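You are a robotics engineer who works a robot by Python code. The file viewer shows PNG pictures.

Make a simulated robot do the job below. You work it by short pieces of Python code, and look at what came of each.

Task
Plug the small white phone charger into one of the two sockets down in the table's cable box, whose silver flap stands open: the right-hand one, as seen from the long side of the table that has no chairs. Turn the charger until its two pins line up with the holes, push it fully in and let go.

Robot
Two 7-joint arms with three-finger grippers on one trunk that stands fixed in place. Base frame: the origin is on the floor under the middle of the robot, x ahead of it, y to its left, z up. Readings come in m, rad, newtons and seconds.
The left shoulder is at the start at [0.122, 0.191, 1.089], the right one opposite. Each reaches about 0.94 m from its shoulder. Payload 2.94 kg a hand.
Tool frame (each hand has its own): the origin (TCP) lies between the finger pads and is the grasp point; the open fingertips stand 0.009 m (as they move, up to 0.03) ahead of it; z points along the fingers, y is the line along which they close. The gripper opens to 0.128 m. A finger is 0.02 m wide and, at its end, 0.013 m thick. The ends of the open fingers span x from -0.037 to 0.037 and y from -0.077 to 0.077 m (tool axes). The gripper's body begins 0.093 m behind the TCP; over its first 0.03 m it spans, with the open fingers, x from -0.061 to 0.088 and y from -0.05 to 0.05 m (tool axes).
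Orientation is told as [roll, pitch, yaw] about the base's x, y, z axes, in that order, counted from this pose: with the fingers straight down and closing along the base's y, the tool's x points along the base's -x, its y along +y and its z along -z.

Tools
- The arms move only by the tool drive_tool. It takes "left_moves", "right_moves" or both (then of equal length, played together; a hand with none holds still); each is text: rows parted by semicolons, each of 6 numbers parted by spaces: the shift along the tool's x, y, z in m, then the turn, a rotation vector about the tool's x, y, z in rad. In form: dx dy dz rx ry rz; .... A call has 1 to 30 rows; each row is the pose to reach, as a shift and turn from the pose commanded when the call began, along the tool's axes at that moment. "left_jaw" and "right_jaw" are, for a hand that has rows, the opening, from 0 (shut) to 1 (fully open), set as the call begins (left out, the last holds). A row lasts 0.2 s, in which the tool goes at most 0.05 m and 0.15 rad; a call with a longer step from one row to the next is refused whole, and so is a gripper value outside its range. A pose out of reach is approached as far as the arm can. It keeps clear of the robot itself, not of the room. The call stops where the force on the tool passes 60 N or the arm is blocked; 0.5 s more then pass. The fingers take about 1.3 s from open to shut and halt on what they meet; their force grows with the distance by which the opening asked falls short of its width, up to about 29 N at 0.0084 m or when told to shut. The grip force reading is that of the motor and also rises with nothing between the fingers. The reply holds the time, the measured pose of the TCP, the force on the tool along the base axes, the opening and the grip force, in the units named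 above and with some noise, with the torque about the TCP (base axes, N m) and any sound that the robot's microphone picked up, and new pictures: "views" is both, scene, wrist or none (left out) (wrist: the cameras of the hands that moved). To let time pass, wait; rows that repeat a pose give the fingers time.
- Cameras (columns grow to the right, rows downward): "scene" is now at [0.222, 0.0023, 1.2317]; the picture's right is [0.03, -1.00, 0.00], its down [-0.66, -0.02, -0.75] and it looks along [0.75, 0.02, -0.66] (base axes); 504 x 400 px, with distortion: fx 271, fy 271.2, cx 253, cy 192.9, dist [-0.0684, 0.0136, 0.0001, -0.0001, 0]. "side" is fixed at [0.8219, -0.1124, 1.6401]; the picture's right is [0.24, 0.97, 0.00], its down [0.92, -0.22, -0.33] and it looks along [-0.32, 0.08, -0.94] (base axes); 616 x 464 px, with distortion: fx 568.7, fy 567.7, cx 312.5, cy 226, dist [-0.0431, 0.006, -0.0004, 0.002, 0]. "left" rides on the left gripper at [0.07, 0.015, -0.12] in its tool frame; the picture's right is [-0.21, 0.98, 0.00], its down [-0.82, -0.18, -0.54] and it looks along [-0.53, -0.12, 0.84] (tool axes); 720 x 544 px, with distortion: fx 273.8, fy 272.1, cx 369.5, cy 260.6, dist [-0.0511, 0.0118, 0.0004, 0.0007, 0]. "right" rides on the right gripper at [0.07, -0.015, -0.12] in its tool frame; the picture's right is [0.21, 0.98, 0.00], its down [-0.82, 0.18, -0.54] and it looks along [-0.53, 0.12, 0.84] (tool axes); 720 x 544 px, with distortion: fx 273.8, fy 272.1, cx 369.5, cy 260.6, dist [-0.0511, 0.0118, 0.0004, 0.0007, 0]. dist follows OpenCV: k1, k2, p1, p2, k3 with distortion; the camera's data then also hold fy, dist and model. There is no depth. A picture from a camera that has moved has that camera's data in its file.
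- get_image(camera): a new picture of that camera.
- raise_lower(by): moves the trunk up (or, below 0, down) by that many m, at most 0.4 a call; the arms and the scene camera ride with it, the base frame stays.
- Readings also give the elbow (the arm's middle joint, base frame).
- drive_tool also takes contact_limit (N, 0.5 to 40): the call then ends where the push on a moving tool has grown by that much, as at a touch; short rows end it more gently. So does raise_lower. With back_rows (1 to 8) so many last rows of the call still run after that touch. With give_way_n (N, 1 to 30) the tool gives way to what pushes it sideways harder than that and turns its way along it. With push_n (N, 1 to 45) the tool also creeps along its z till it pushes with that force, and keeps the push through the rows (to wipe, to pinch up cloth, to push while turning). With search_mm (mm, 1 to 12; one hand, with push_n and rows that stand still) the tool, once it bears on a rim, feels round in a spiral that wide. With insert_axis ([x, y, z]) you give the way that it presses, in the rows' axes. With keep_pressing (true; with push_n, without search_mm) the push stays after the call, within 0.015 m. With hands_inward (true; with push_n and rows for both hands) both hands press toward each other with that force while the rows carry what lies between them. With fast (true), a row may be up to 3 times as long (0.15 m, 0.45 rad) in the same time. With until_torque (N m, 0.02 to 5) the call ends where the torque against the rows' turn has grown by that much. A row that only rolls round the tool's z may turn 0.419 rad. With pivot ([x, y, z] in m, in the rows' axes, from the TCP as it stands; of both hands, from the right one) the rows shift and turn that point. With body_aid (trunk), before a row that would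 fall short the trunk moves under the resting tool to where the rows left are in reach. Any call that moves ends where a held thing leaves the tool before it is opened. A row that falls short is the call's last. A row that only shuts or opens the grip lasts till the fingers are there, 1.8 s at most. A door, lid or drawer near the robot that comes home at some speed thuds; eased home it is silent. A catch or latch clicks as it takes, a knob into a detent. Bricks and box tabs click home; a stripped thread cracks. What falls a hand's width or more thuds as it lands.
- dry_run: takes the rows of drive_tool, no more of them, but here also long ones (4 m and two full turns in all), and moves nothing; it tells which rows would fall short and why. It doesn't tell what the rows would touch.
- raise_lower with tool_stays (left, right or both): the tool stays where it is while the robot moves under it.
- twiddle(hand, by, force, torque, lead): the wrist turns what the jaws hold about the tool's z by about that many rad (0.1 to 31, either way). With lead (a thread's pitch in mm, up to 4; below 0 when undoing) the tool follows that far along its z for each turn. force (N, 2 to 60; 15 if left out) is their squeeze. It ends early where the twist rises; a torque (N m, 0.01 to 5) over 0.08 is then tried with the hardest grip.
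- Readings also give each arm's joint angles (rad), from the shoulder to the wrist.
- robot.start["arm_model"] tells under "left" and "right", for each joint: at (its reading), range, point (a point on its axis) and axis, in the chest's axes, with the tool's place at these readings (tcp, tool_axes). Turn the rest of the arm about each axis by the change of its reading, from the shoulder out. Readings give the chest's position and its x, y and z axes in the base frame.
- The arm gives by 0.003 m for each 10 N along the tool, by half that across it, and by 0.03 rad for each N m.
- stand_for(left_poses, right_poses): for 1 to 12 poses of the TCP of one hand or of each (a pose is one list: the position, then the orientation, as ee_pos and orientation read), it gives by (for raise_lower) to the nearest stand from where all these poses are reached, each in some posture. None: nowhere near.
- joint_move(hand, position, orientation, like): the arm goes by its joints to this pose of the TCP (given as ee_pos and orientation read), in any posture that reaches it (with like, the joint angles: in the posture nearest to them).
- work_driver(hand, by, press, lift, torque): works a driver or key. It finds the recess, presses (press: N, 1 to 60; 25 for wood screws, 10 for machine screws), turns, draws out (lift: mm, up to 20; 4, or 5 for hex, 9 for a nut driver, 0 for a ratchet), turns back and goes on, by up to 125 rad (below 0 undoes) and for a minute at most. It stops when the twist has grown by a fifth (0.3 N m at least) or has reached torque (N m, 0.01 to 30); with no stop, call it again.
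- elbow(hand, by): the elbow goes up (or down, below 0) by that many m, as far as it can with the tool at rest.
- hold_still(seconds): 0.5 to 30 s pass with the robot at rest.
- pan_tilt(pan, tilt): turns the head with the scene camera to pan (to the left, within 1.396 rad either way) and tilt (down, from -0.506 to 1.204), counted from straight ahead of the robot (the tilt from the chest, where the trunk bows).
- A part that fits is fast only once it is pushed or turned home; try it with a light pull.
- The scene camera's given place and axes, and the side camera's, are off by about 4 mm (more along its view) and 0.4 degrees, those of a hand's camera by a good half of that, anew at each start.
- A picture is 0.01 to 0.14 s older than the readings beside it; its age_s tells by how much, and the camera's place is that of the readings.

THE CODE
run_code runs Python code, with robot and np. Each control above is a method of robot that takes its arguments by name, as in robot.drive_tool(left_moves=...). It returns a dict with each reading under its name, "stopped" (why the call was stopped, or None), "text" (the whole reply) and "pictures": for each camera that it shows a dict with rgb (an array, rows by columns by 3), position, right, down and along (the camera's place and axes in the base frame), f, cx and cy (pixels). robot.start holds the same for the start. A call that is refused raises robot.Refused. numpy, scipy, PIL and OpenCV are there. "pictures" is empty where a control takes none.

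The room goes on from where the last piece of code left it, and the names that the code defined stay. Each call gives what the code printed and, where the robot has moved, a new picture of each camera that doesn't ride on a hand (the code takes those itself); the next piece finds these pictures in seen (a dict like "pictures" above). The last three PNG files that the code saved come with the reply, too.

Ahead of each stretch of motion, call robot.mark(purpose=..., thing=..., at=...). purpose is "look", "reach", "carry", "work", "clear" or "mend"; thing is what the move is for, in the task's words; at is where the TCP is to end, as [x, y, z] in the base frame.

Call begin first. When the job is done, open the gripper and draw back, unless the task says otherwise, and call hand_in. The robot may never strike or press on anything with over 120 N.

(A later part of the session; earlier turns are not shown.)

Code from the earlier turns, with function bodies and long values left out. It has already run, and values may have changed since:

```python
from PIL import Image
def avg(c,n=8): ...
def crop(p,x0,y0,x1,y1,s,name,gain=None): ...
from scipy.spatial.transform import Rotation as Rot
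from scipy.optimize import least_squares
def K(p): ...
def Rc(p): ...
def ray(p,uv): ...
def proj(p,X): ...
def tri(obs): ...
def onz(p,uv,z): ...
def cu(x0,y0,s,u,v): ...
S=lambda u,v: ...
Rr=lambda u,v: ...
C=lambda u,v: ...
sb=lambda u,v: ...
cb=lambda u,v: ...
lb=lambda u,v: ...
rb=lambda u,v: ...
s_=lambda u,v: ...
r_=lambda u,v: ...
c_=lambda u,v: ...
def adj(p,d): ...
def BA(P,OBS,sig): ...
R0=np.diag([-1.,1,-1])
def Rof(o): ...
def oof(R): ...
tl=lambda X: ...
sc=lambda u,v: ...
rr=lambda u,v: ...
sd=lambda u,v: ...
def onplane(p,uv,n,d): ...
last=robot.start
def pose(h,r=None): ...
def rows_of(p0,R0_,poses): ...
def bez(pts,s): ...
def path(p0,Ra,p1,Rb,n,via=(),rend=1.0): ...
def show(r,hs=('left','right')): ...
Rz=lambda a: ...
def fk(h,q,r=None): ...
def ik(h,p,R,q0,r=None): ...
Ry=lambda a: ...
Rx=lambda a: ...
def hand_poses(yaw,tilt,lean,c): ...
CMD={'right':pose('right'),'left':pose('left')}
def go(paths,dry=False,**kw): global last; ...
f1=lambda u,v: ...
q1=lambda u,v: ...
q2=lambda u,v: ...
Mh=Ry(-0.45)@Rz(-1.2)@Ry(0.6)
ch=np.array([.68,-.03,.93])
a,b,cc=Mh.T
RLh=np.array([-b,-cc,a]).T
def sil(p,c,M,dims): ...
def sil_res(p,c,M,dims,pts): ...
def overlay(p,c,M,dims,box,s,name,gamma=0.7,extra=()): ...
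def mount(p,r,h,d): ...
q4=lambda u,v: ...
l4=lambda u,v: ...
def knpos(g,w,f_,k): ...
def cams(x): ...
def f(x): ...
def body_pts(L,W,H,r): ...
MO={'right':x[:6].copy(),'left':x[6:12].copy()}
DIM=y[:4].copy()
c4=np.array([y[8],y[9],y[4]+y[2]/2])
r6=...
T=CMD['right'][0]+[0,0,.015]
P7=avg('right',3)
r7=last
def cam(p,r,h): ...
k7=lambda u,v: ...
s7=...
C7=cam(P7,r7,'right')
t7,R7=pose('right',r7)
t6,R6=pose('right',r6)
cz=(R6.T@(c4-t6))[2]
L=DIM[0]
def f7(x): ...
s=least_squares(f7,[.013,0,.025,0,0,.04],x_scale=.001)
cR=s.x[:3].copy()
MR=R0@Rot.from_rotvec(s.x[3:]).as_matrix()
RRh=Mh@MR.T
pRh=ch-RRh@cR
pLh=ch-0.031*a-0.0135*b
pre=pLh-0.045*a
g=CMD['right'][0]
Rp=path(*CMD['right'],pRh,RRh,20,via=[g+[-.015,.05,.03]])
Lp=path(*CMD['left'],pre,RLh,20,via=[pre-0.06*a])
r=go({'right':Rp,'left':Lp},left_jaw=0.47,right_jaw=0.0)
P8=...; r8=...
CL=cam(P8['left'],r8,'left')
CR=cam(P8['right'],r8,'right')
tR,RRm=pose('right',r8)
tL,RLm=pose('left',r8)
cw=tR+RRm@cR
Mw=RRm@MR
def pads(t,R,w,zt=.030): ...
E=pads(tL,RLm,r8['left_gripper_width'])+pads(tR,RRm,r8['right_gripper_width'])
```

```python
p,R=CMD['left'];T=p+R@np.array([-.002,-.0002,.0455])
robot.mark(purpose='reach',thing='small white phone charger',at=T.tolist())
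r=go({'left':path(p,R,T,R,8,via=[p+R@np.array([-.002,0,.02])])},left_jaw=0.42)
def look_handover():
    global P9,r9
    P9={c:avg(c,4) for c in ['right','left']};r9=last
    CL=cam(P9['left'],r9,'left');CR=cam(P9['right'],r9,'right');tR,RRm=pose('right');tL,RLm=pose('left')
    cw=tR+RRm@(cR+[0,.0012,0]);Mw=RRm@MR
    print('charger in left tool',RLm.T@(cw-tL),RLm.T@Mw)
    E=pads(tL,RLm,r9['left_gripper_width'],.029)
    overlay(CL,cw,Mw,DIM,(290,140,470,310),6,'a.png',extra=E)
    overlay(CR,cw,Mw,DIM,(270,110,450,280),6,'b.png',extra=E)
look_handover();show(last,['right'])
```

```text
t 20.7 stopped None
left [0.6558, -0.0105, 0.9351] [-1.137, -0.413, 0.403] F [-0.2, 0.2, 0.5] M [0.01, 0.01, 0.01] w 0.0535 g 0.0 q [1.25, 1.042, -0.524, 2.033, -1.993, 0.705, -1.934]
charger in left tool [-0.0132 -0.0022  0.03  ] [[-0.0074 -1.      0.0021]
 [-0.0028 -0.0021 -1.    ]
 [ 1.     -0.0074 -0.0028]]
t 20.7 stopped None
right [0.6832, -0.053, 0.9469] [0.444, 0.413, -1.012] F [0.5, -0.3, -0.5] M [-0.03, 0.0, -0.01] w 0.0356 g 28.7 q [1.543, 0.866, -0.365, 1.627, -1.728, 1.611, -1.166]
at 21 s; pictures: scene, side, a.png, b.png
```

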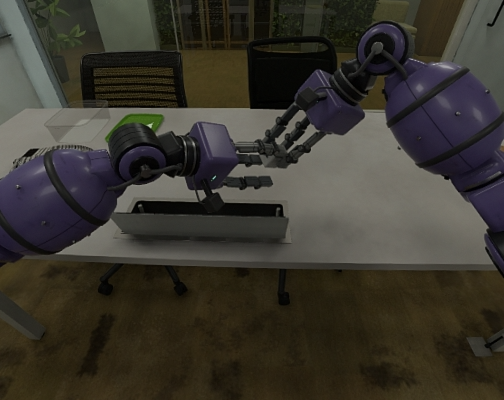

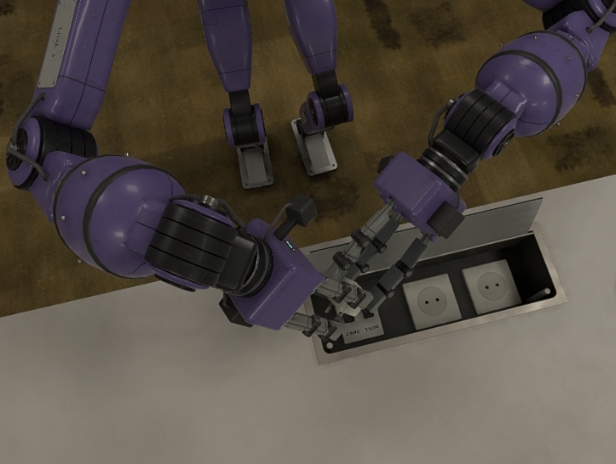

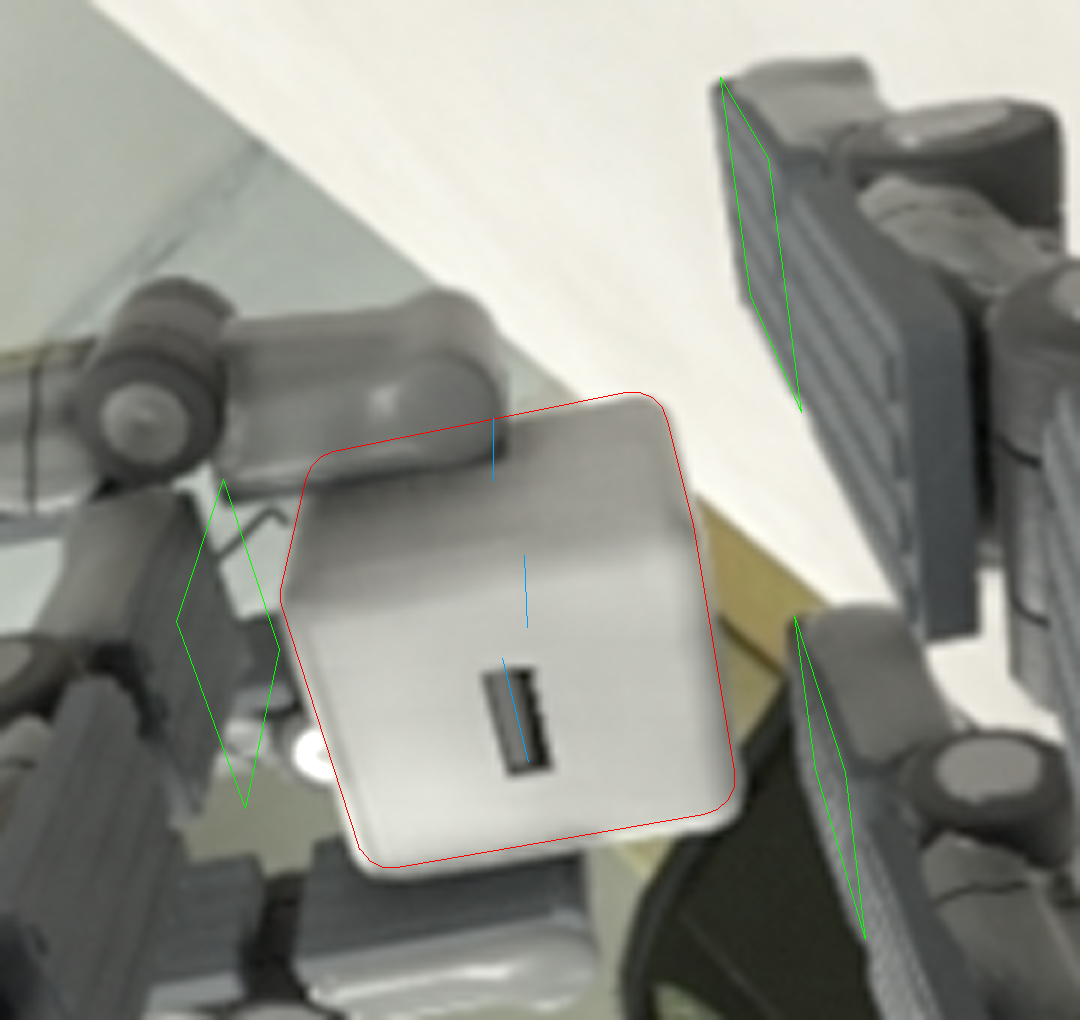

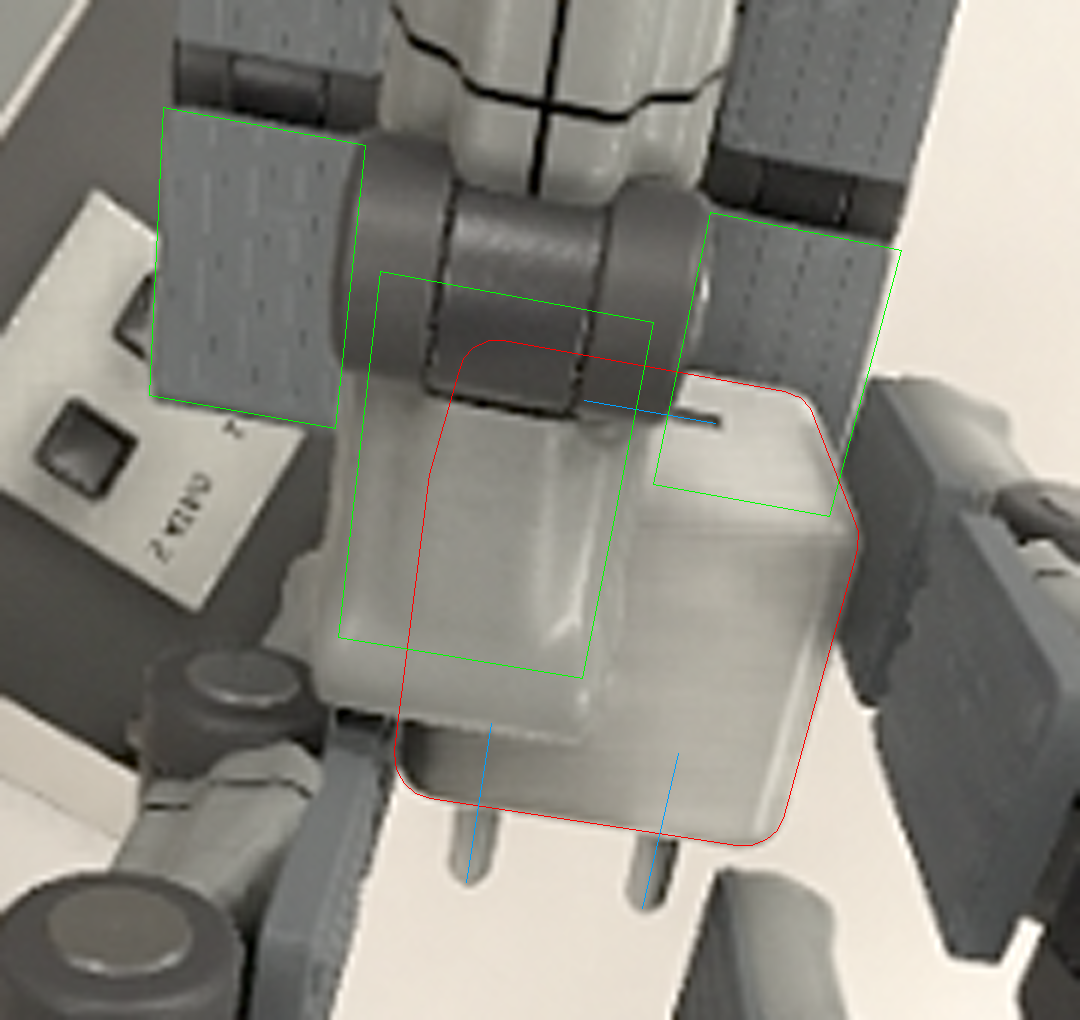

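```python
r=go({'left':[CMD['left']]*3},left_jaw=0.0)
print(r['left_mean force'],r['right_mean force'])
look_handover();show(last,['right'])
```

```text
t 22.1 stopped None
left [0.6561, -0.0103, 0.9354] [-1.148, -0.415, 0.405] F [0.5, -0.3, -0.1] M [-0.08, 0.02, -0.09] w 0.0402 g 28.8 q [1.244, 1.042, -0.522, 2.032, -1.99, 0.696, -1.941]
[0.21, 0.46, 0.05] [-0.4, -0.05, -0.04]
charger in left tool [-0.0127 -0.0022  0.0302] [[-0.0024 -1.      0.0012]
 [ 0.0062 -0.0012 -1.    ]
 [ 1.     -0.0024  0.0063]]
t 22.1 stopped None
right [0.6831, -0.0532, 0.9472] [0.443, 0.413, -1.015] F [-0.8, -0.4, 0.2] M [0.09, -0.01, 0.1] w 0.0356 g 29.0 q [1.541, 0.867, -0.365, 1.63, -1.731, 1.609, -1.159]
at 22 s; pictures: scene, side, a.png, b.png
```

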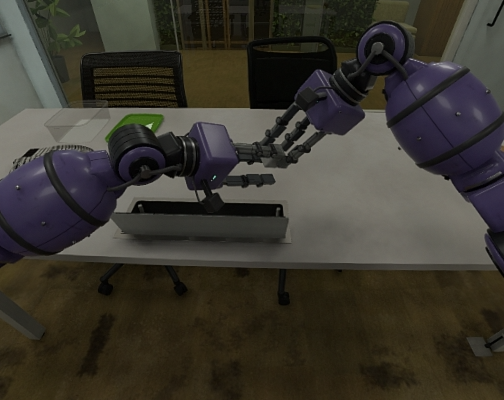

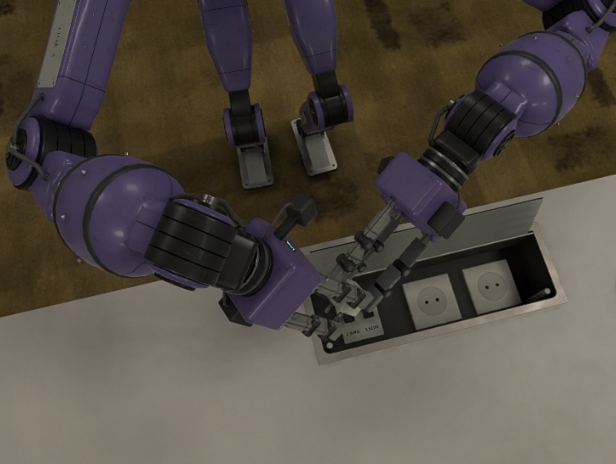

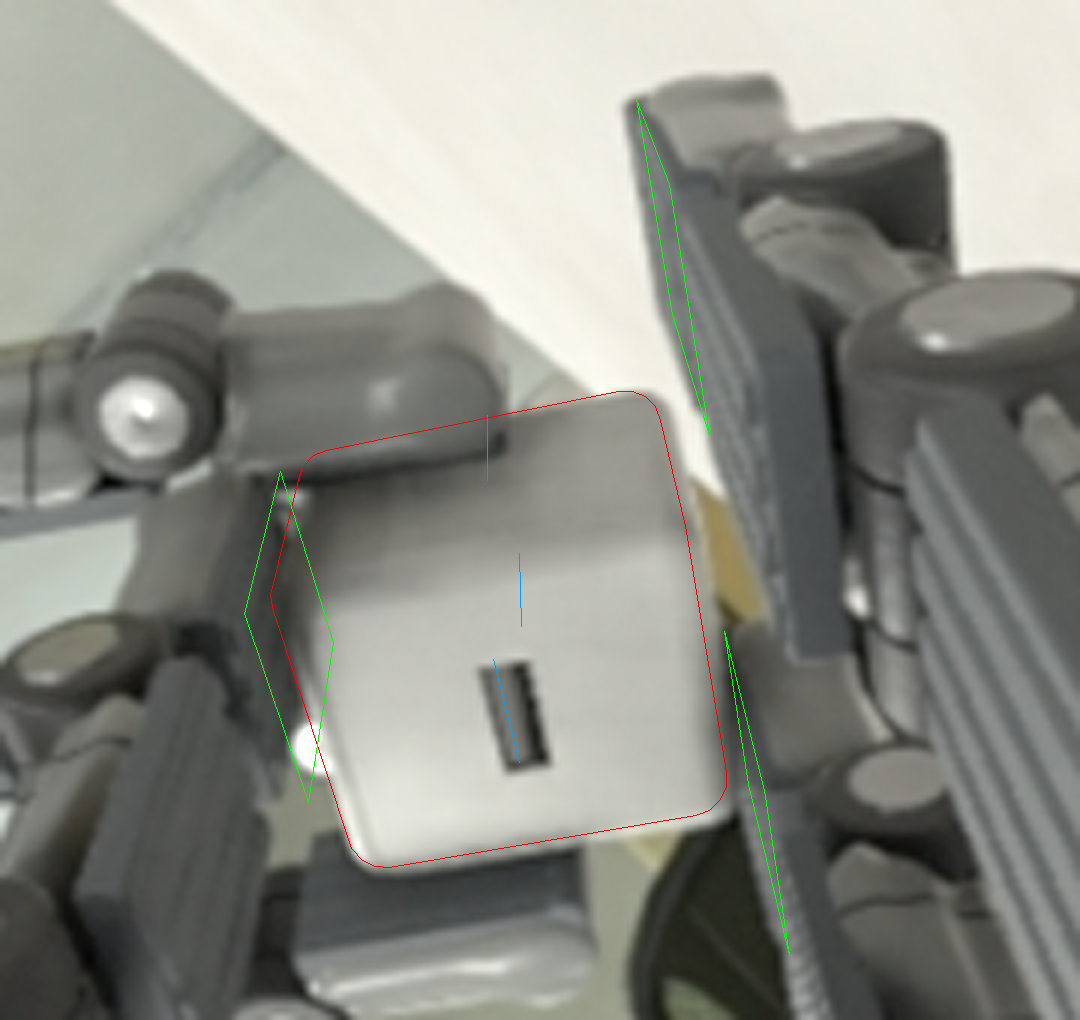

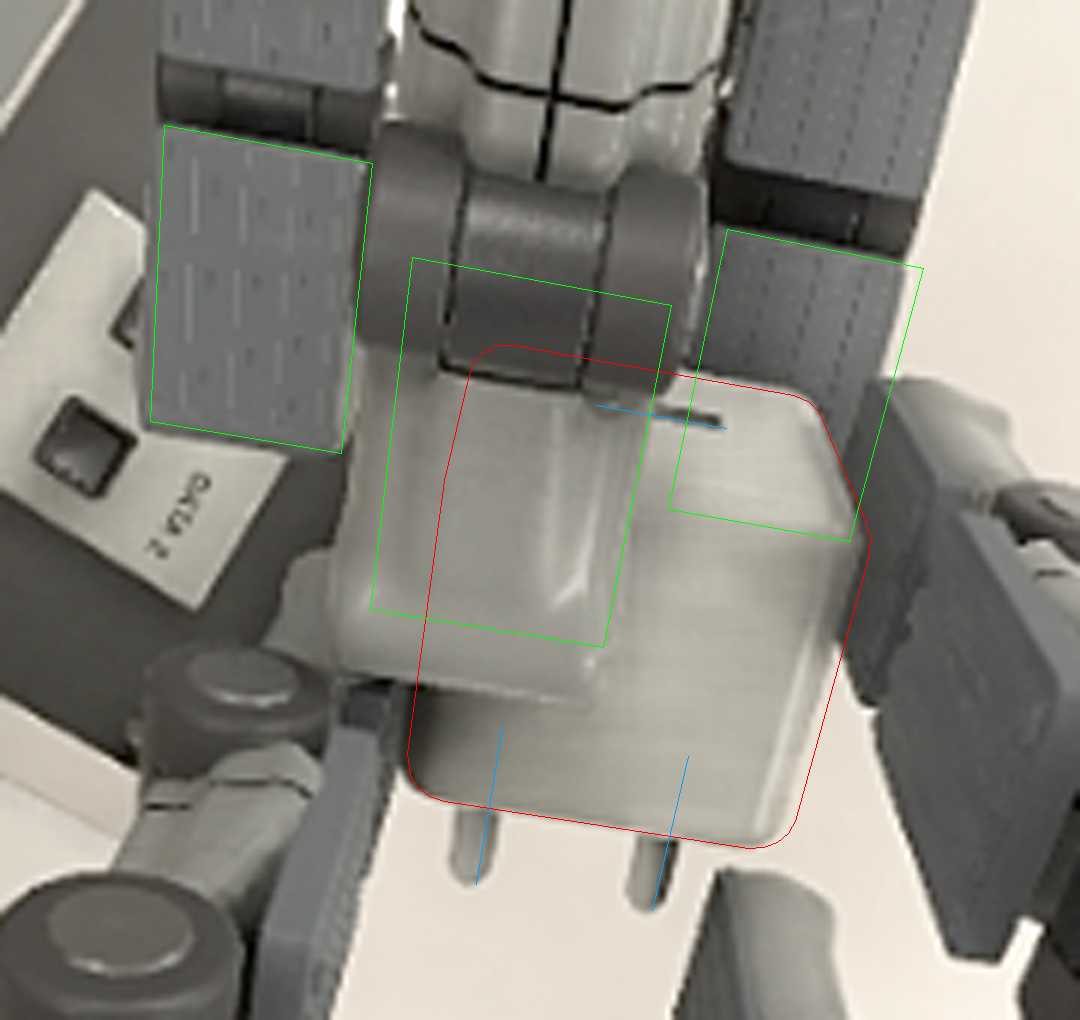

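```python
robot.mark(purpose='clear',thing='small white phone charger',at=CMD['right'][0].tolist())
r=go({'right':[CMD['right']]},right_jaw=0.5)
P10={c:avg(c,6) for c in ['right','left']};r10=last;show(last,['left'])
crop(P10['right'],310,150,440,280,8,'a.png');crop(P10['left'],325,190,425,300,10,'b.png');
```

```text
t 23.1 stopped None
right [0.6831, -0.0531, 0.9471] [0.443, 0.413, -1.015] F [0.2, -0.7, 0.5] M [0.03, -0.02, 0.02] w 0.0637 g 0.1 q [1.541, 0.866, -0.365, 1.63, -1.731, 1.609, -1.159]
t 23.1 stopped None
left [0.656, -0.0103, 0.9353] [-1.141, -0.419, 0.407] F [-0.2, -0.3, 0.5] M [0.05, 0.05, 0.02] w 0.0402 g 29.0 q [1.246, 1.04, -0.524, 2.033, -1.998, 0.702, -1.934]
at 23 s; pictures: scene, side, a.png, b.png
```

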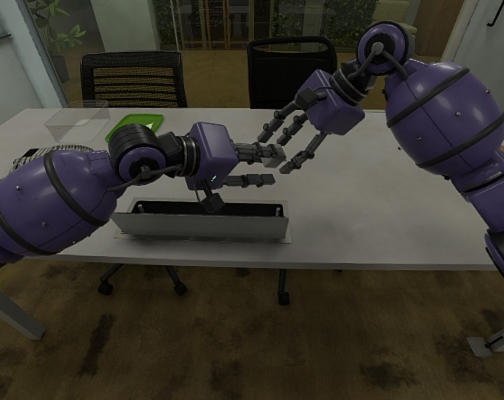

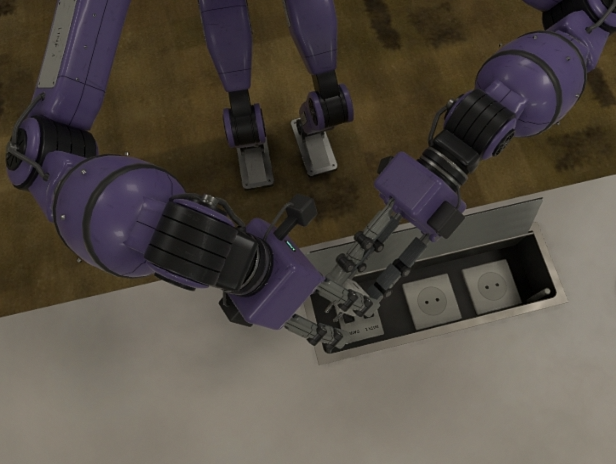

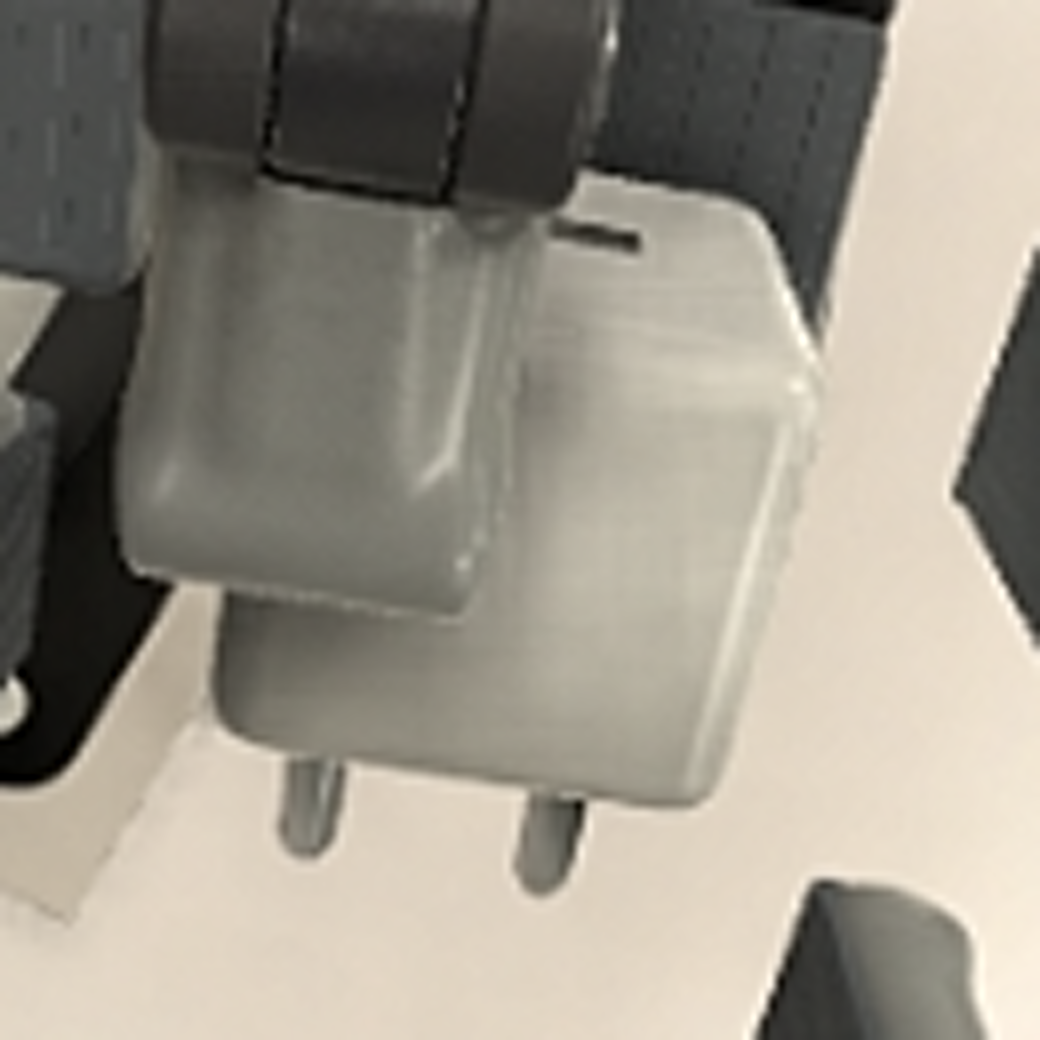

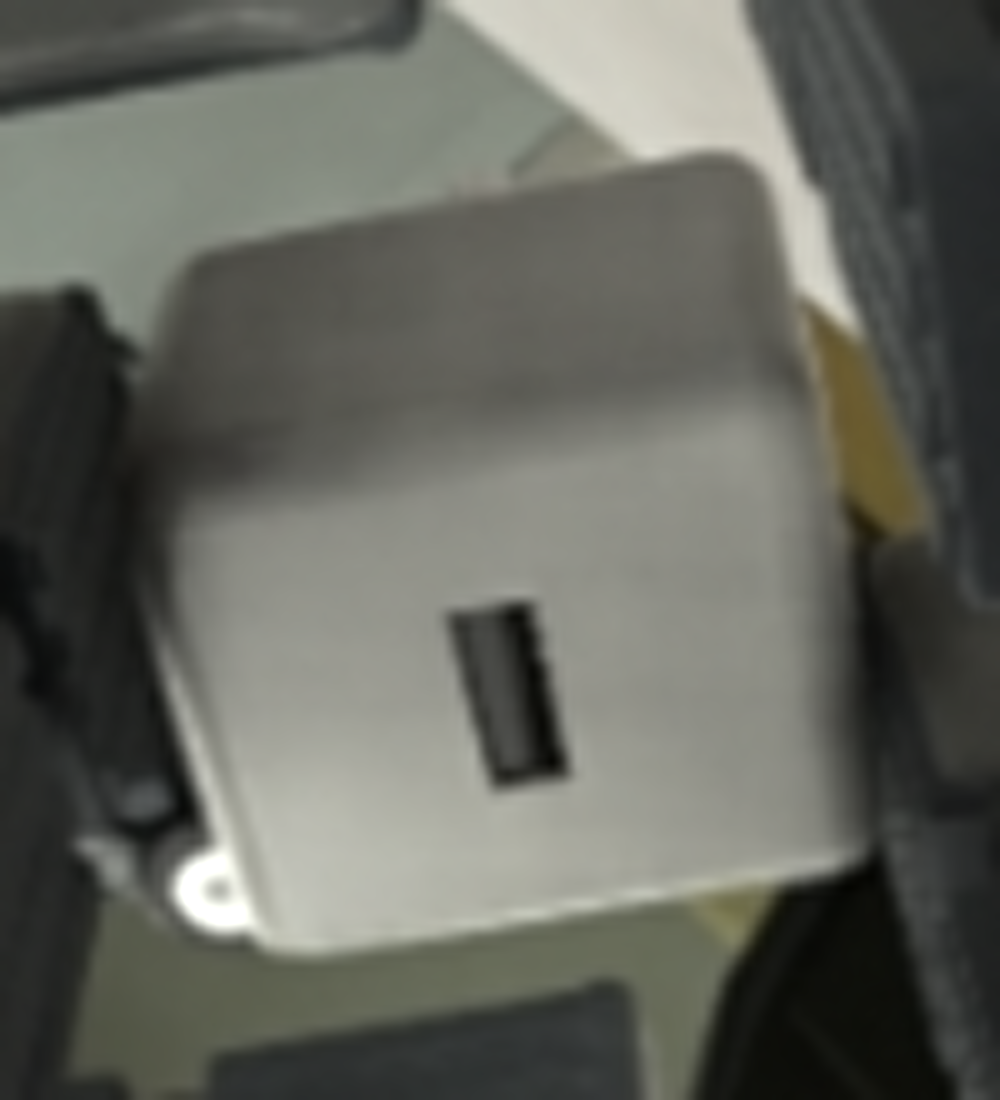

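```python
kl=lambda u,v:cu(325,190,10,u,v);kr=lambda u,v:cu(310,150,8,u,v)
sL=[kl(*u) for u in [(260,238),(380,213),(560,178),(680,156),(778,230),(810,380),(838,490),(820,871),(620,910),(400,946),(160,335),(195,790)]]
sR=[kr(*u) for u in [(620,177),(700,190),(790,285),(818,420),(785,560),(735,740),(640,803),(450,775),(270,747),(216,650)]]
CL=cam(P10['left'],r10,'left');CR=cam(P10['right'],r10,'right');tL,RLm=pose('left',r10)
ML0=np.array([[0,-1,0],[0,0,-1],[1,0,0.]])
def f10(x):
    c=tL+RLm@x[:3];M=RLm@Rot.from_rotvec(x[3:6]).as_matrix()@ML0;d=x[6:10];L=d[0];c2=c+x[10:13]
    return np.concatenate([np.concatenate([sil_res(CL,c,M,d,sL),proj(CL,c+M@[-L/2,0,0])[0]-kl(511,694),sil_res(CR,c2,M,d,sR),proj(CR,c2+M@[L/2+.017,-.0095,0])[0]-kr(306,832),proj(CR,c2+M@[L/2+.017,.0095,0])[0]-kr(543,867)])/.3,(d-[.0335,.036,.040,.0035])/[.001,.0003,.0004,.001],x[10:13]/.001,x[3:5]/.02])
s=least_squares(f10,[-.0135,-.001,.03,0,0,0,.0335,.036,.04,.0035,0,0,0],x_scale=.001);print(s.x,s.fun.round(1))
cL=s.x[:3].copy();ML=Rot.from_rotvec(s.x[3:6]).as_matrix()@ML0;DIM=s.x[6:10].copy()
overlay(CL,tL+RLm@cL,RLm@ML,DIM,(325,190,425,300),8,'a.png')
tipL=cL+ML@[DIM[0]/2+.019,0,0];print('tip',tipL)
Mf=np.array([[0,0,1],[0,1,0],[-1,0,0.]]);RLf=Mf@ML.T;print(oof(RLf))
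SOCK=np.array([.6756,.1398,.673])
def boxpts(x0,x1,y0,y1,z0,z1): return np.array([[i,j,k] for i in np.linspace(x0,x1,4) for j in np.linspace(y0,y1,4) for k in np.linspace(z0,z1,6)])
def handpts(w): return np.vstack([boxpts(-.038,.038,w/2,w/2+.024,-.093,.031),boxpts(-.011,.011,-w/2-.024,-w/2,-.093,.031),boxpts(-.061,.088,-.05,.05,-.16,-.093),boxpts(-.05,.05,-.05,.05,-.28,-.16)])
def flapclear(p,R,w=.04):
    Xs=p+handpts(w)@R.T;A_=np.array([.619,.75]);B_=np.array([.591,.848]);q=Xs[:,[0,2]]
    t=np.clip((q-A_)@(B_-A_)/((B_-A_)@(B_-A_)),0,1);d=np.linalg.norm(q-A_-t[:,None]*(B_-A_),axis=1)
    return np.hypot(d,np.maximum(0,-.065-Xs[:,1])).min()
H1=SOCK+[0,0,.085]-RLf@tipL
Lp=path(*CMD['left'],H1,RLf,22,via=[CMD['left'][0]+[-.005,.06,.01],H1+[0,0,.07]],rend=.9)
print(H1,[round(flapclear(*q),3) for q in Lp],flapclear(SOCK-RLf@tipL,RLf))
Rpark=Ry(-0.35)@Rz(-1.3)@Ry(0.95)@R0;ppark=np.array([.735,-.175,.89])
Rp=path(*CMD['right'],ppark,Rpark,11,via=[CMD['right'][0]+.05*a+.02*cc])
print(ppark+Rpark@[.07,-.015,-.12],min(flapclear(*q,.064) for q in Rp))
Lp=[CMD['left']]*3+Lp;Rp=Rp+[Rp[-1]]*(len(Lp)-len(Rp))
go({'left':Lp,'right':Rp},dry=True)
```

```text
[-0.0131 -0.0013  0.0283 -0.0043 -0.0005  0.0002  0.0342  0.0361  0.0398  0.0036  0.     -0.0018 -0.0012] [ 0.4  0.7  0.4 -0.2 -0.3 -1.4  1.9 -0.9  1.   0.8 -2.8  2.5  0.3  0.6 -0.8 -0.2  0.4 -1.5  0.8  0.7 -0.3  0.  -0.3 -0.5  1.2  0.  -0.1 -0.1  0.7
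  0.2 -0.5  0.1  0.  -1.8 -1.2 -0.2 -0. ]
tip [-0.0131 -0.0012  0.0644]
[-0.0043  0.0005  1.571 ]
[0.6742 0.1268 0.8224] [np.float64(0.053), np.float64(0.053), np.float64(0.053), np.float64(0.052), np.float64(0.051), np.float64(0.05), np.float64(0.047), np.float64(0.044), np.float64(0.041), np.float64(0.038), np.float64(0.035), np.float64(0.034), np.float64(0.032), np.float64(0.031), np.float64(0.03), np.float64(0.029), np.float64(0.027), np.float64(0.026), np.float64(0.025), np.float64(0.023), np.float64(0.023), np.float64(0.022)] 0.012240022194931961
[ 0.6923 -0.2338  1.0093] 0.07093992538575486
DRY: every row is in reach
at 23 s; pictures: scene, side, a.png
```

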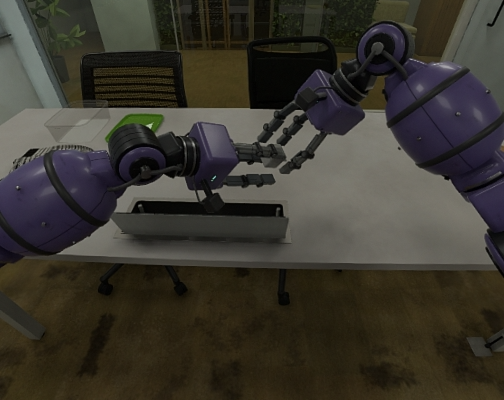

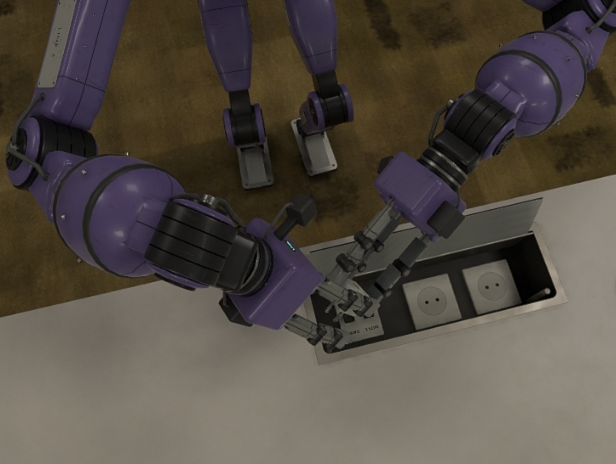

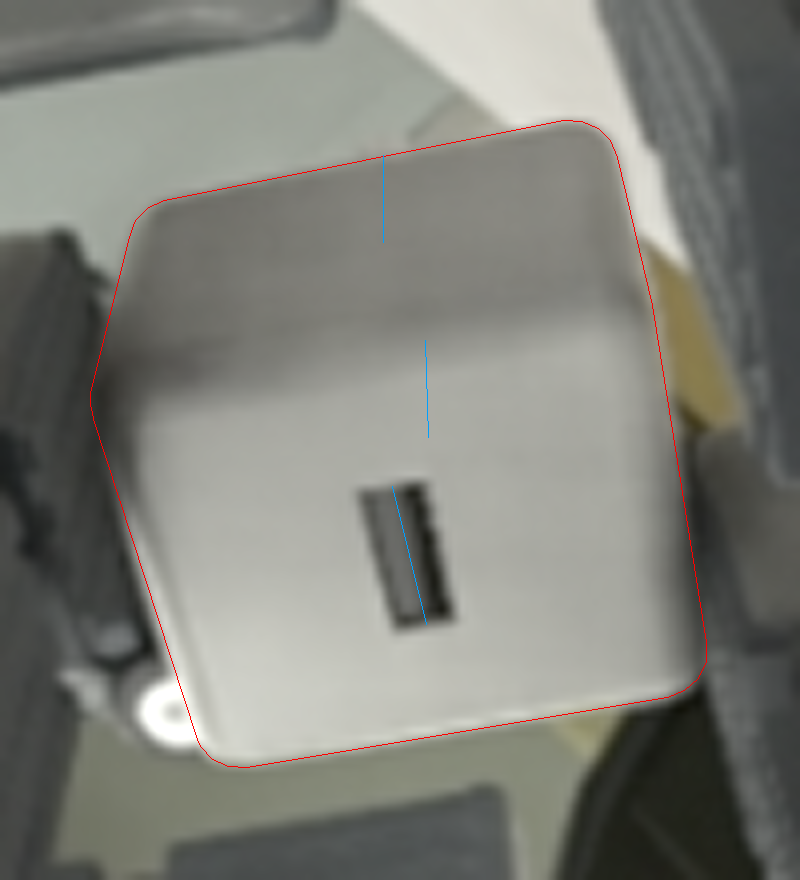

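```python
Rpark=Ry(-0.4)@Rz(-1.25)@Ry(0.85)@R0;ppark=np.array([.74,-.15,.865])
Rp=path(*CMD['right'],ppark,Rpark,11,via=[CMD['right'][0]+.06*a+.02*cc]);Rp=Rp+[Rp[-1]]*(len(Lp)-len(Rp))
robot.mark(purpose='carry',thing='small white phone charger',at=H1.tolist())
r=go({'left':Lp,'right':Rp},left_jaw=0.0)
if r:
    P11={c:avg(c,6) for c in ['right','left','scene','side']};r11=last
    Image.fromarray(P11['left']['rgb'].astype(np.uint8)).save('a.png')
    Image.fromarray(P11['right']['rgb'].astype(np.uint8)).save('b.png')
    crop(P11['left'],310,140,440,300,7,'c.png')
```

```text
t 28.4 stopped None
left [0.6751, 0.1278, 0.8215] [-0.007, 0.002, 1.569] F [-0.7, -0.3, -0.4] M [-0.02, -0.02, 0.0] w 0.0402 g 28.8 q [1.599, 0.841, -0.665, 1.491, -1.976, 1.866, -0.754]
right [0.7398, -0.1514, 0.8665] [0.485, 0.656, -0.915] F [0.3, -0.2, -0.2] M [-0.03, -0.02, 0.02] w 0.0637 g 0.0 q [1.47, 0.859, -0.276, 1.115, -1.524, 1.595, -1.7]
at 28 s; pictures: scene, side, a.png, b.png, c.png
```

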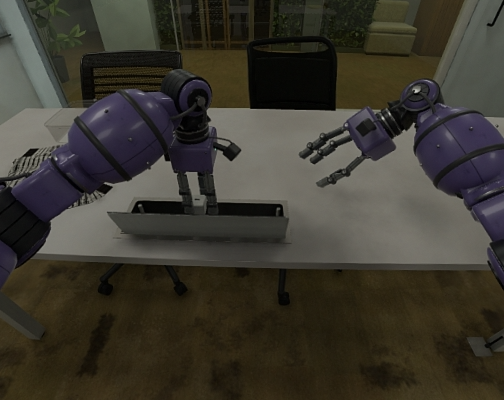

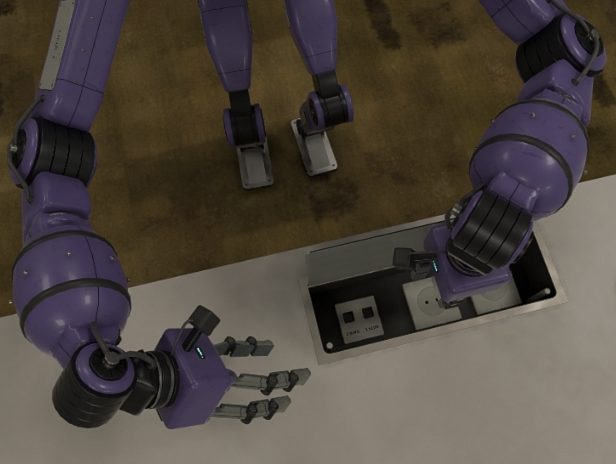

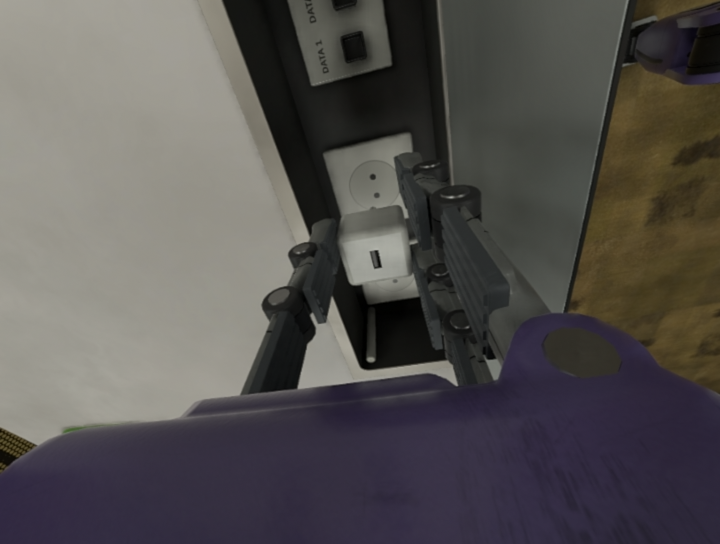

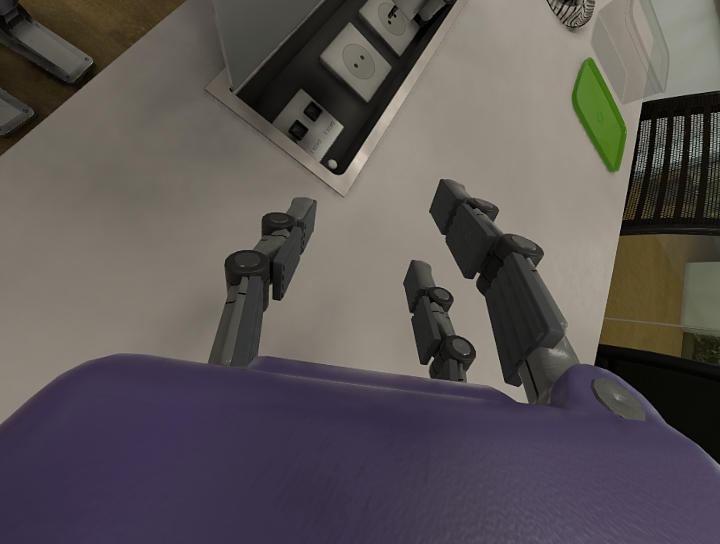

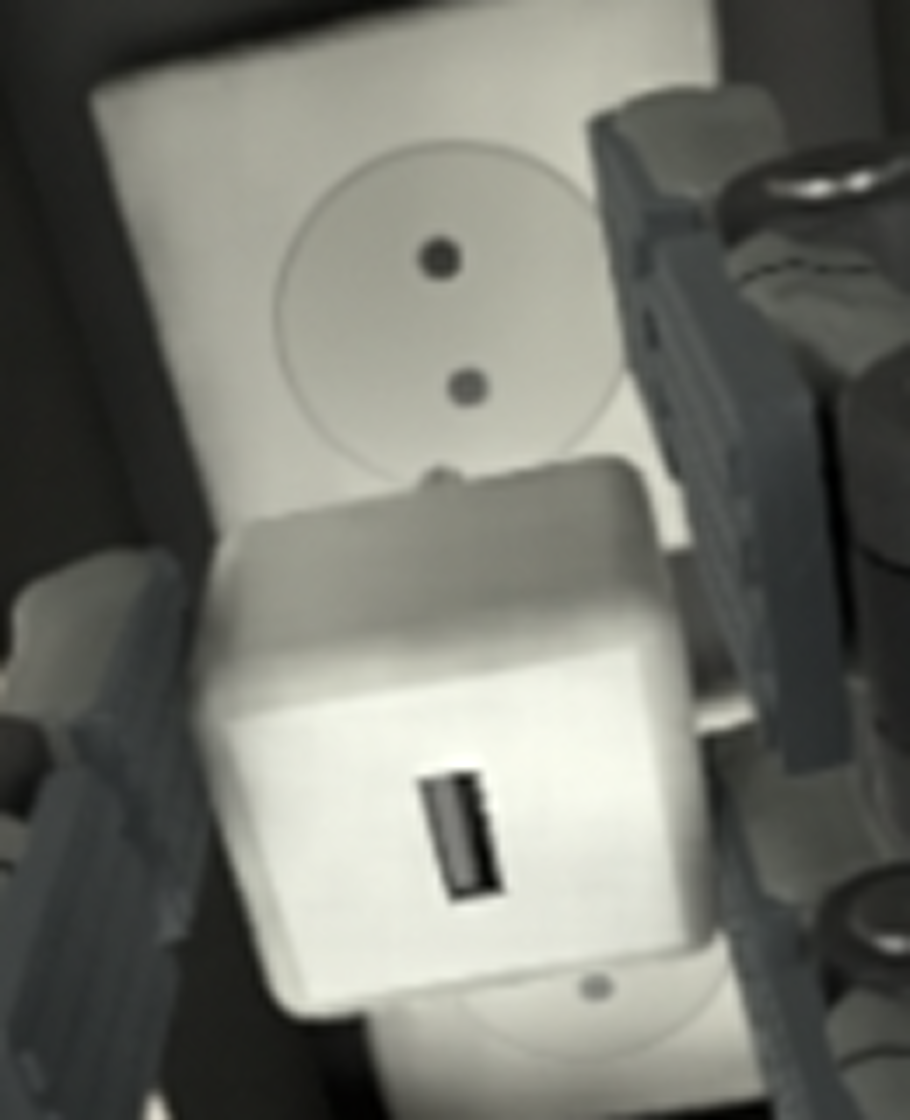

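```python
def blob(p,uv,r=5):
    g=p['rgb'].mean(2);u,v=uv
    for _ in range(4):
        yy,xx=np.mgrid[int(round(v))-r:int(round(v))+r+1,int(round(u))-r:int(round(u))+r+1];w=g[yy,xx];d=np.hypot(xx-u,yy-v)
        bg=np.median(w[(d>r-1)&(d<=r+.5)]);k=np.clip(bg-w-0.15*(bg-w.min()),0,None)*(d<=r);u,v=(k*xx).sum()/k.sum(),(k*yy).sum()/k.sum()
    return np.array([u,v])
C11=cam(P11['left'],r11,'left');k11=lambda u,v:cu(310,140,7,u,v)
h11=[blob(C11,k11(440,258)),blob(C11,k11(467,387))]
for z in [.671,.673,.675]: print(z,[onz(C11,h,z) for h in h11],onz(C11,k11(90,97),z),onz(C11,k11(215,520),z))
tL,RLm=pose('left',r11)
sL=[k11(*u) for u in [(290,514),(380,495),(500,470),(590,456),(657,520),(672,590),(692,680),(650,958),(520,984),(350,1014),(262,940),(237,860),(212,570)]]
def f11(x):
    c=tL+RLm@x[:3];M=RLm@Rot.from_rotvec(x[3:6]).as_matrix()@ML0;L=DIM[0]
    return np.concatenate([np.concatenate([sil_res(C11,c,M,DIM,sL),proj(C11,c+M@[-L/2,0,0])[0]-k11(462,835),proj(C11,c+M@[L/2+.017,-.0095,0])[0]-k11(442,486)])/.3,(x[3:5]-[-.004,0])/.015,[(x[2]-.029)/.0007]])
s=least_squares(f11,[-.0131,-.001,.029,0,0,0],x_scale=.001);print(s.x,s.fun.round(1))
cL=s.x[:3].copy();ML=Rot.from_rotvec(s.x[3:6]).as_matrix()@ML0;tipL=cL+ML@[DIM[0]/2+.019,0,0]
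print('pins',[tL+RLm@(tipL+ML@[0,sg*.0095,0]) for sg in(-1,1)],RLm@ML)
```

```text
0.671 [array([0.6749, 0.1315, 0.671 ]), array([0.675 , 0.1507, 0.671 ])] [0.7165 0.0997 0.671 ] [0.7166 0.1631 0.671 ]
0.673 [array([0.6748, 0.1309, 0.673 ]), array([0.6748, 0.15  , 0.673 ])] [0.716  0.0994 0.673 ] [0.7162 0.1623 0.673 ]
0.675 [array([0.6747, 0.1304, 0.675 ]), array([0.6747, 0.1493, 0.675 ])] [0.7156 0.0991 0.675 ] [0.7158 0.1616 0.675 ]
[-0.0128  0.0008  0.0293 -0.0059  0.0025  0.0027] [-0.8 -0.3  0.2 -1.7  0.7 -0.2  1.5 -2.3 -0.2  0.6  0.  -0.4  1.2  1.7 -0.7 -0.4  0.8 -0.1  0.2  0.4]
pins [array([0.6745, 0.1308, 0.7561]), array([0.6746, 0.1498, 0.756 ])] [[ 0.001   0.0045  1.    ]
 [-0.0045  1.     -0.0045]
 [-1.     -0.0045  0.0011]]
at 28 s; pictures: none, as the robot has not moved
```

```python
p,R=CMD['left'];T=p+[.0003,.0001,-.071]
robot.mark(purpose='carry',thing='small white phone charger',at=T.tolist())
r=go({'left':path(p,R,T,R,9)},left_jaw=0.0)
P12={c:avg(c,6) for c in ['right','left']};r12=last
crop(P12['left'],310,140,440,300,7,'a.png');crop(P12['right'],310,0,420,110,9,'b.png');
```

```text
t 30.5 stopped None
left [0.6757, 0.1272, 0.751] [-0.007, 0.002, 1.569] F [-0.9, 0.0, 0.3] M [-0.04, -0.02, 0.03] w 0.0402 g 28.4 q [1.576, 0.867, -0.841, 1.449, -1.948, 1.667, -0.752]
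at 31 s; pictures: scene, side, a.png, b.png
```

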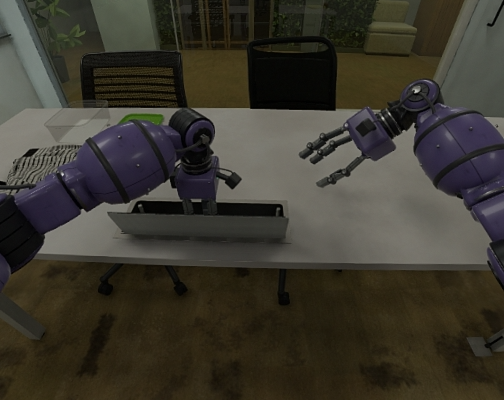

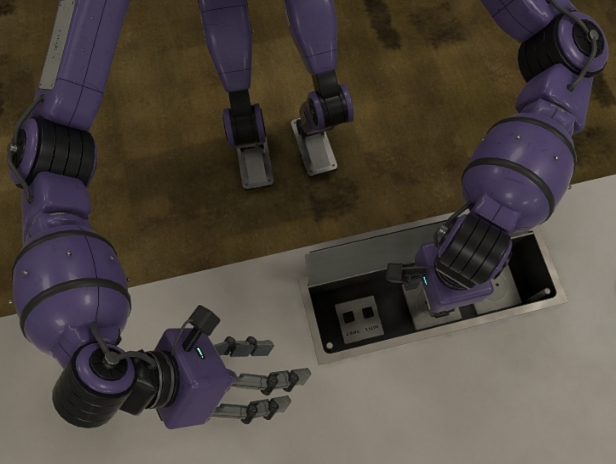

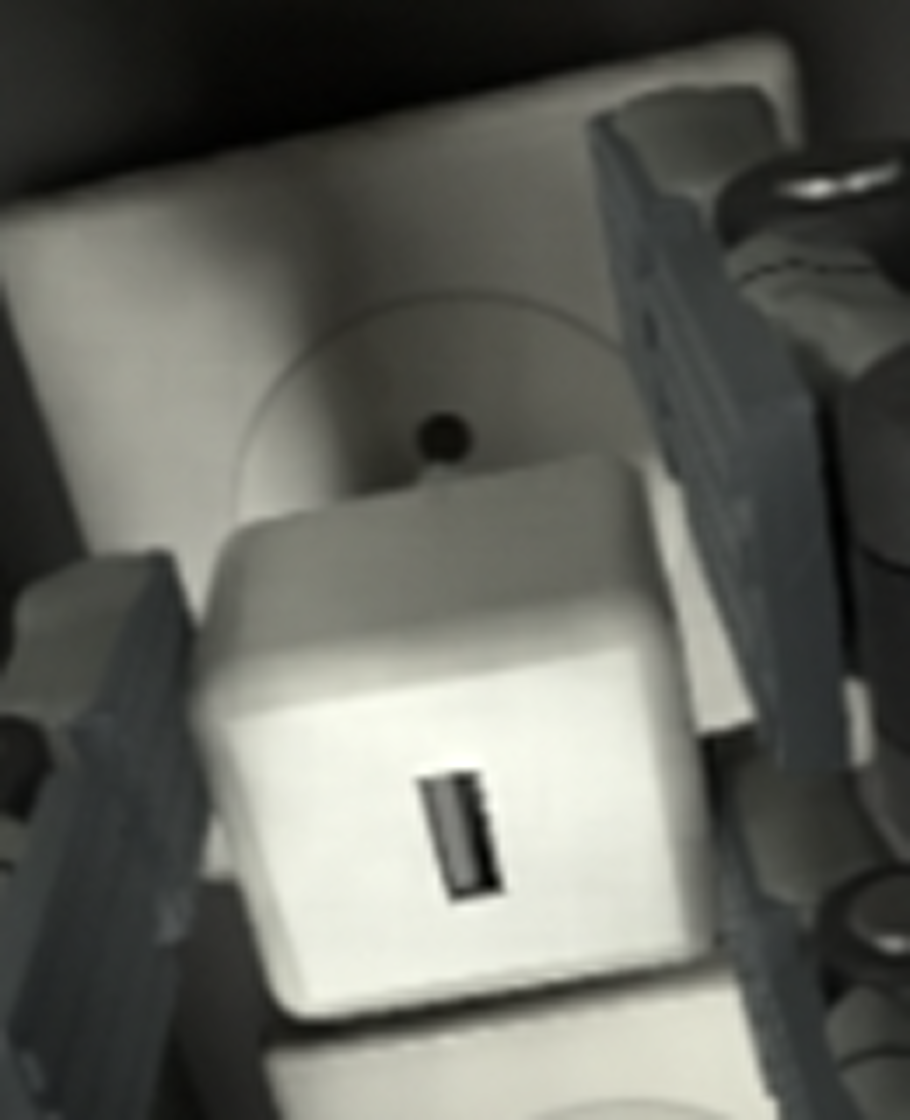

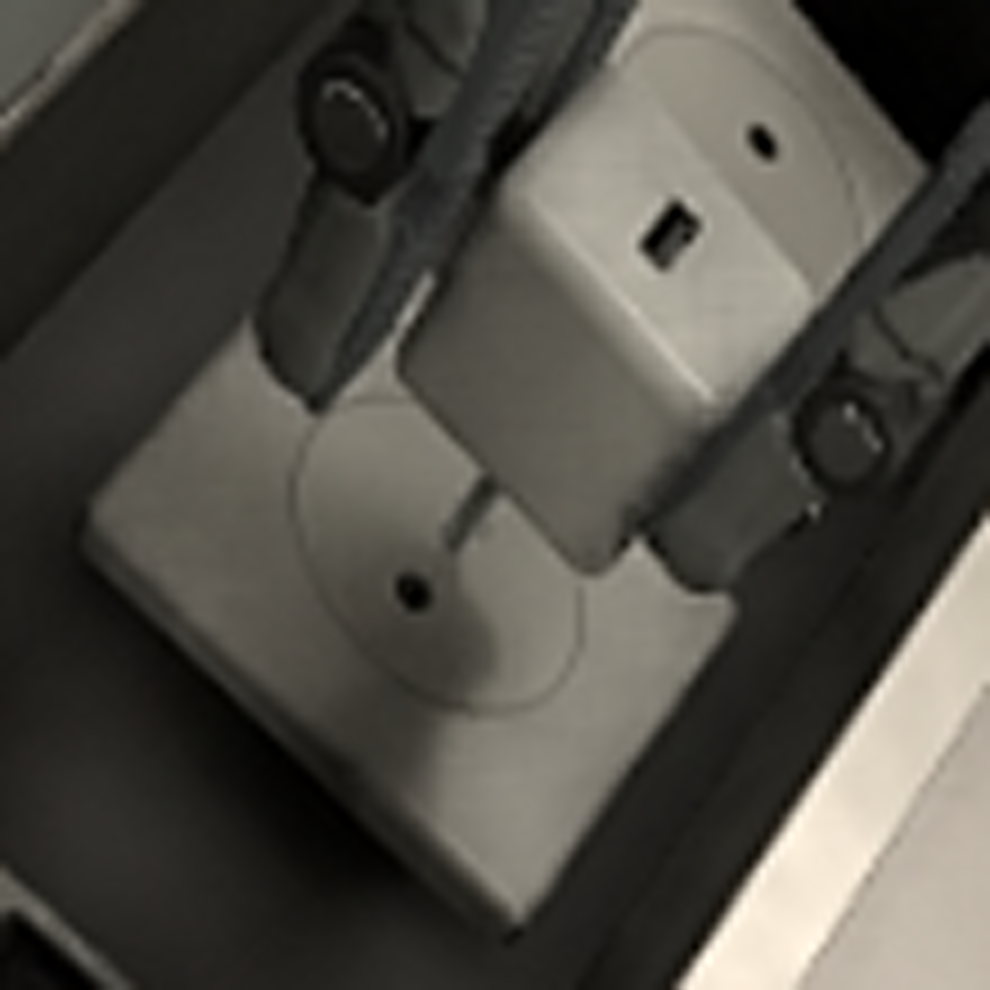

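```python
C12=cam(P12['left'],r12,'left');R12=cam(P12['right'],r12,'right');tL,RLm=pose('left',r12)
h12=np.array(k11(444,438));print(h12,blob(C12,h12,6))
print(tri([(C11,h11[0]),(C12,h12)]))
k12=lambda u,v:cu(310,0,9,u,v)
print('hole',tri([(C12,h12),(R12,k12(412,592))]));print('usb',tri([(C12,k11(462,835)),(R12,k12(670,235))]),tL+RLm@(cL+ML@[-DIM[0]/2,0,0]))
for z in [.671,.673,.675]: print(onz(C12,h12,z))
print('pins',[tL+RLm@(tipL+ML@[0,sg*.0095,0]) for sg in(-1,1)])
print(fk('left',last['left_joint angles'])[2][3:6])
```

```text
[373.     202.1429] [372.55   202.3372]
(array([0.6749, 0.1313, 0.6714]), [array([0., 0.]), array([-0.1,  0. ])])
hole (array([0.6752, 0.1322, 0.6691]), [array([-0.2,  0.1]), array([-0.1, -0.1])])
usb (array([0.6762, 0.1439, 0.7329]), [array([-0.2,  0.1]), array([-0.1, -0.1])]) [0.6751 0.14   0.7388]
[0.6749 0.1315 0.671 ]
[0.6747 0.1308 0.673 ]
[0.6746 0.13   0.675 ]
pins [array([0.6751, 0.1302, 0.6856]), array([0.6752, 0.1492, 0.6855])]
[array([0.4245, 0.3534, 0.9648]), array([0.5192, 0.2938, 0.9645]), array([0.6735, 0.127 , 0.988 ])]
at 31 s; pictures: none, as the robot has not moved
```

```python
p,R=CMD['left'];d=np.array([-.0002,.0011,0])
robot.mark(purpose='work',thing='charger into the right-hand socket',at=(p+d+[0,0,-.033]).tolist())
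zs=[.003,.007,.010,.012,.014,.016,.018,.020,.022,.024]
r=go({'left':[(p+d*min(1,z/.007)+[0,0,-z],R) for z in zs]},left_jaw=0.0,contact_limit=5)
P13={c:avg(c,5) for c in ['right','left']};r13=last
tL,RLm=pose('left');print('pins',[tL+RLm@(tipL+ML@[0,sg*.0095,0]) for sg in(-1,1)])
crop(P13['left'],310,140,440,300,7,'a.png');crop(P13['right'],310,0,420,110,9,'b.png');
```

```text
t 32.9 stopped stopped in row 10 (left hand): the force on the tool changed by as much as was asked; the commanded pose now lies on the row's line, as far along as the tool got
left [0.6751, 0.1269, 0.7341] [-0.009, 0.0, 1.57] F [0.5, -0.2, 0.7] M [-0.01, 0.0, 0.05] w 0.0402 g 28.7 q [1.559, 0.859, -0.853, 1.435, -1.963, 1.637, -0.757]
pins [array([0.6746, 0.1301, 0.6687]), array([0.6747, 0.1491, 0.6687])]
at 33 s; pictures: scene, side, a.png, b.png
```

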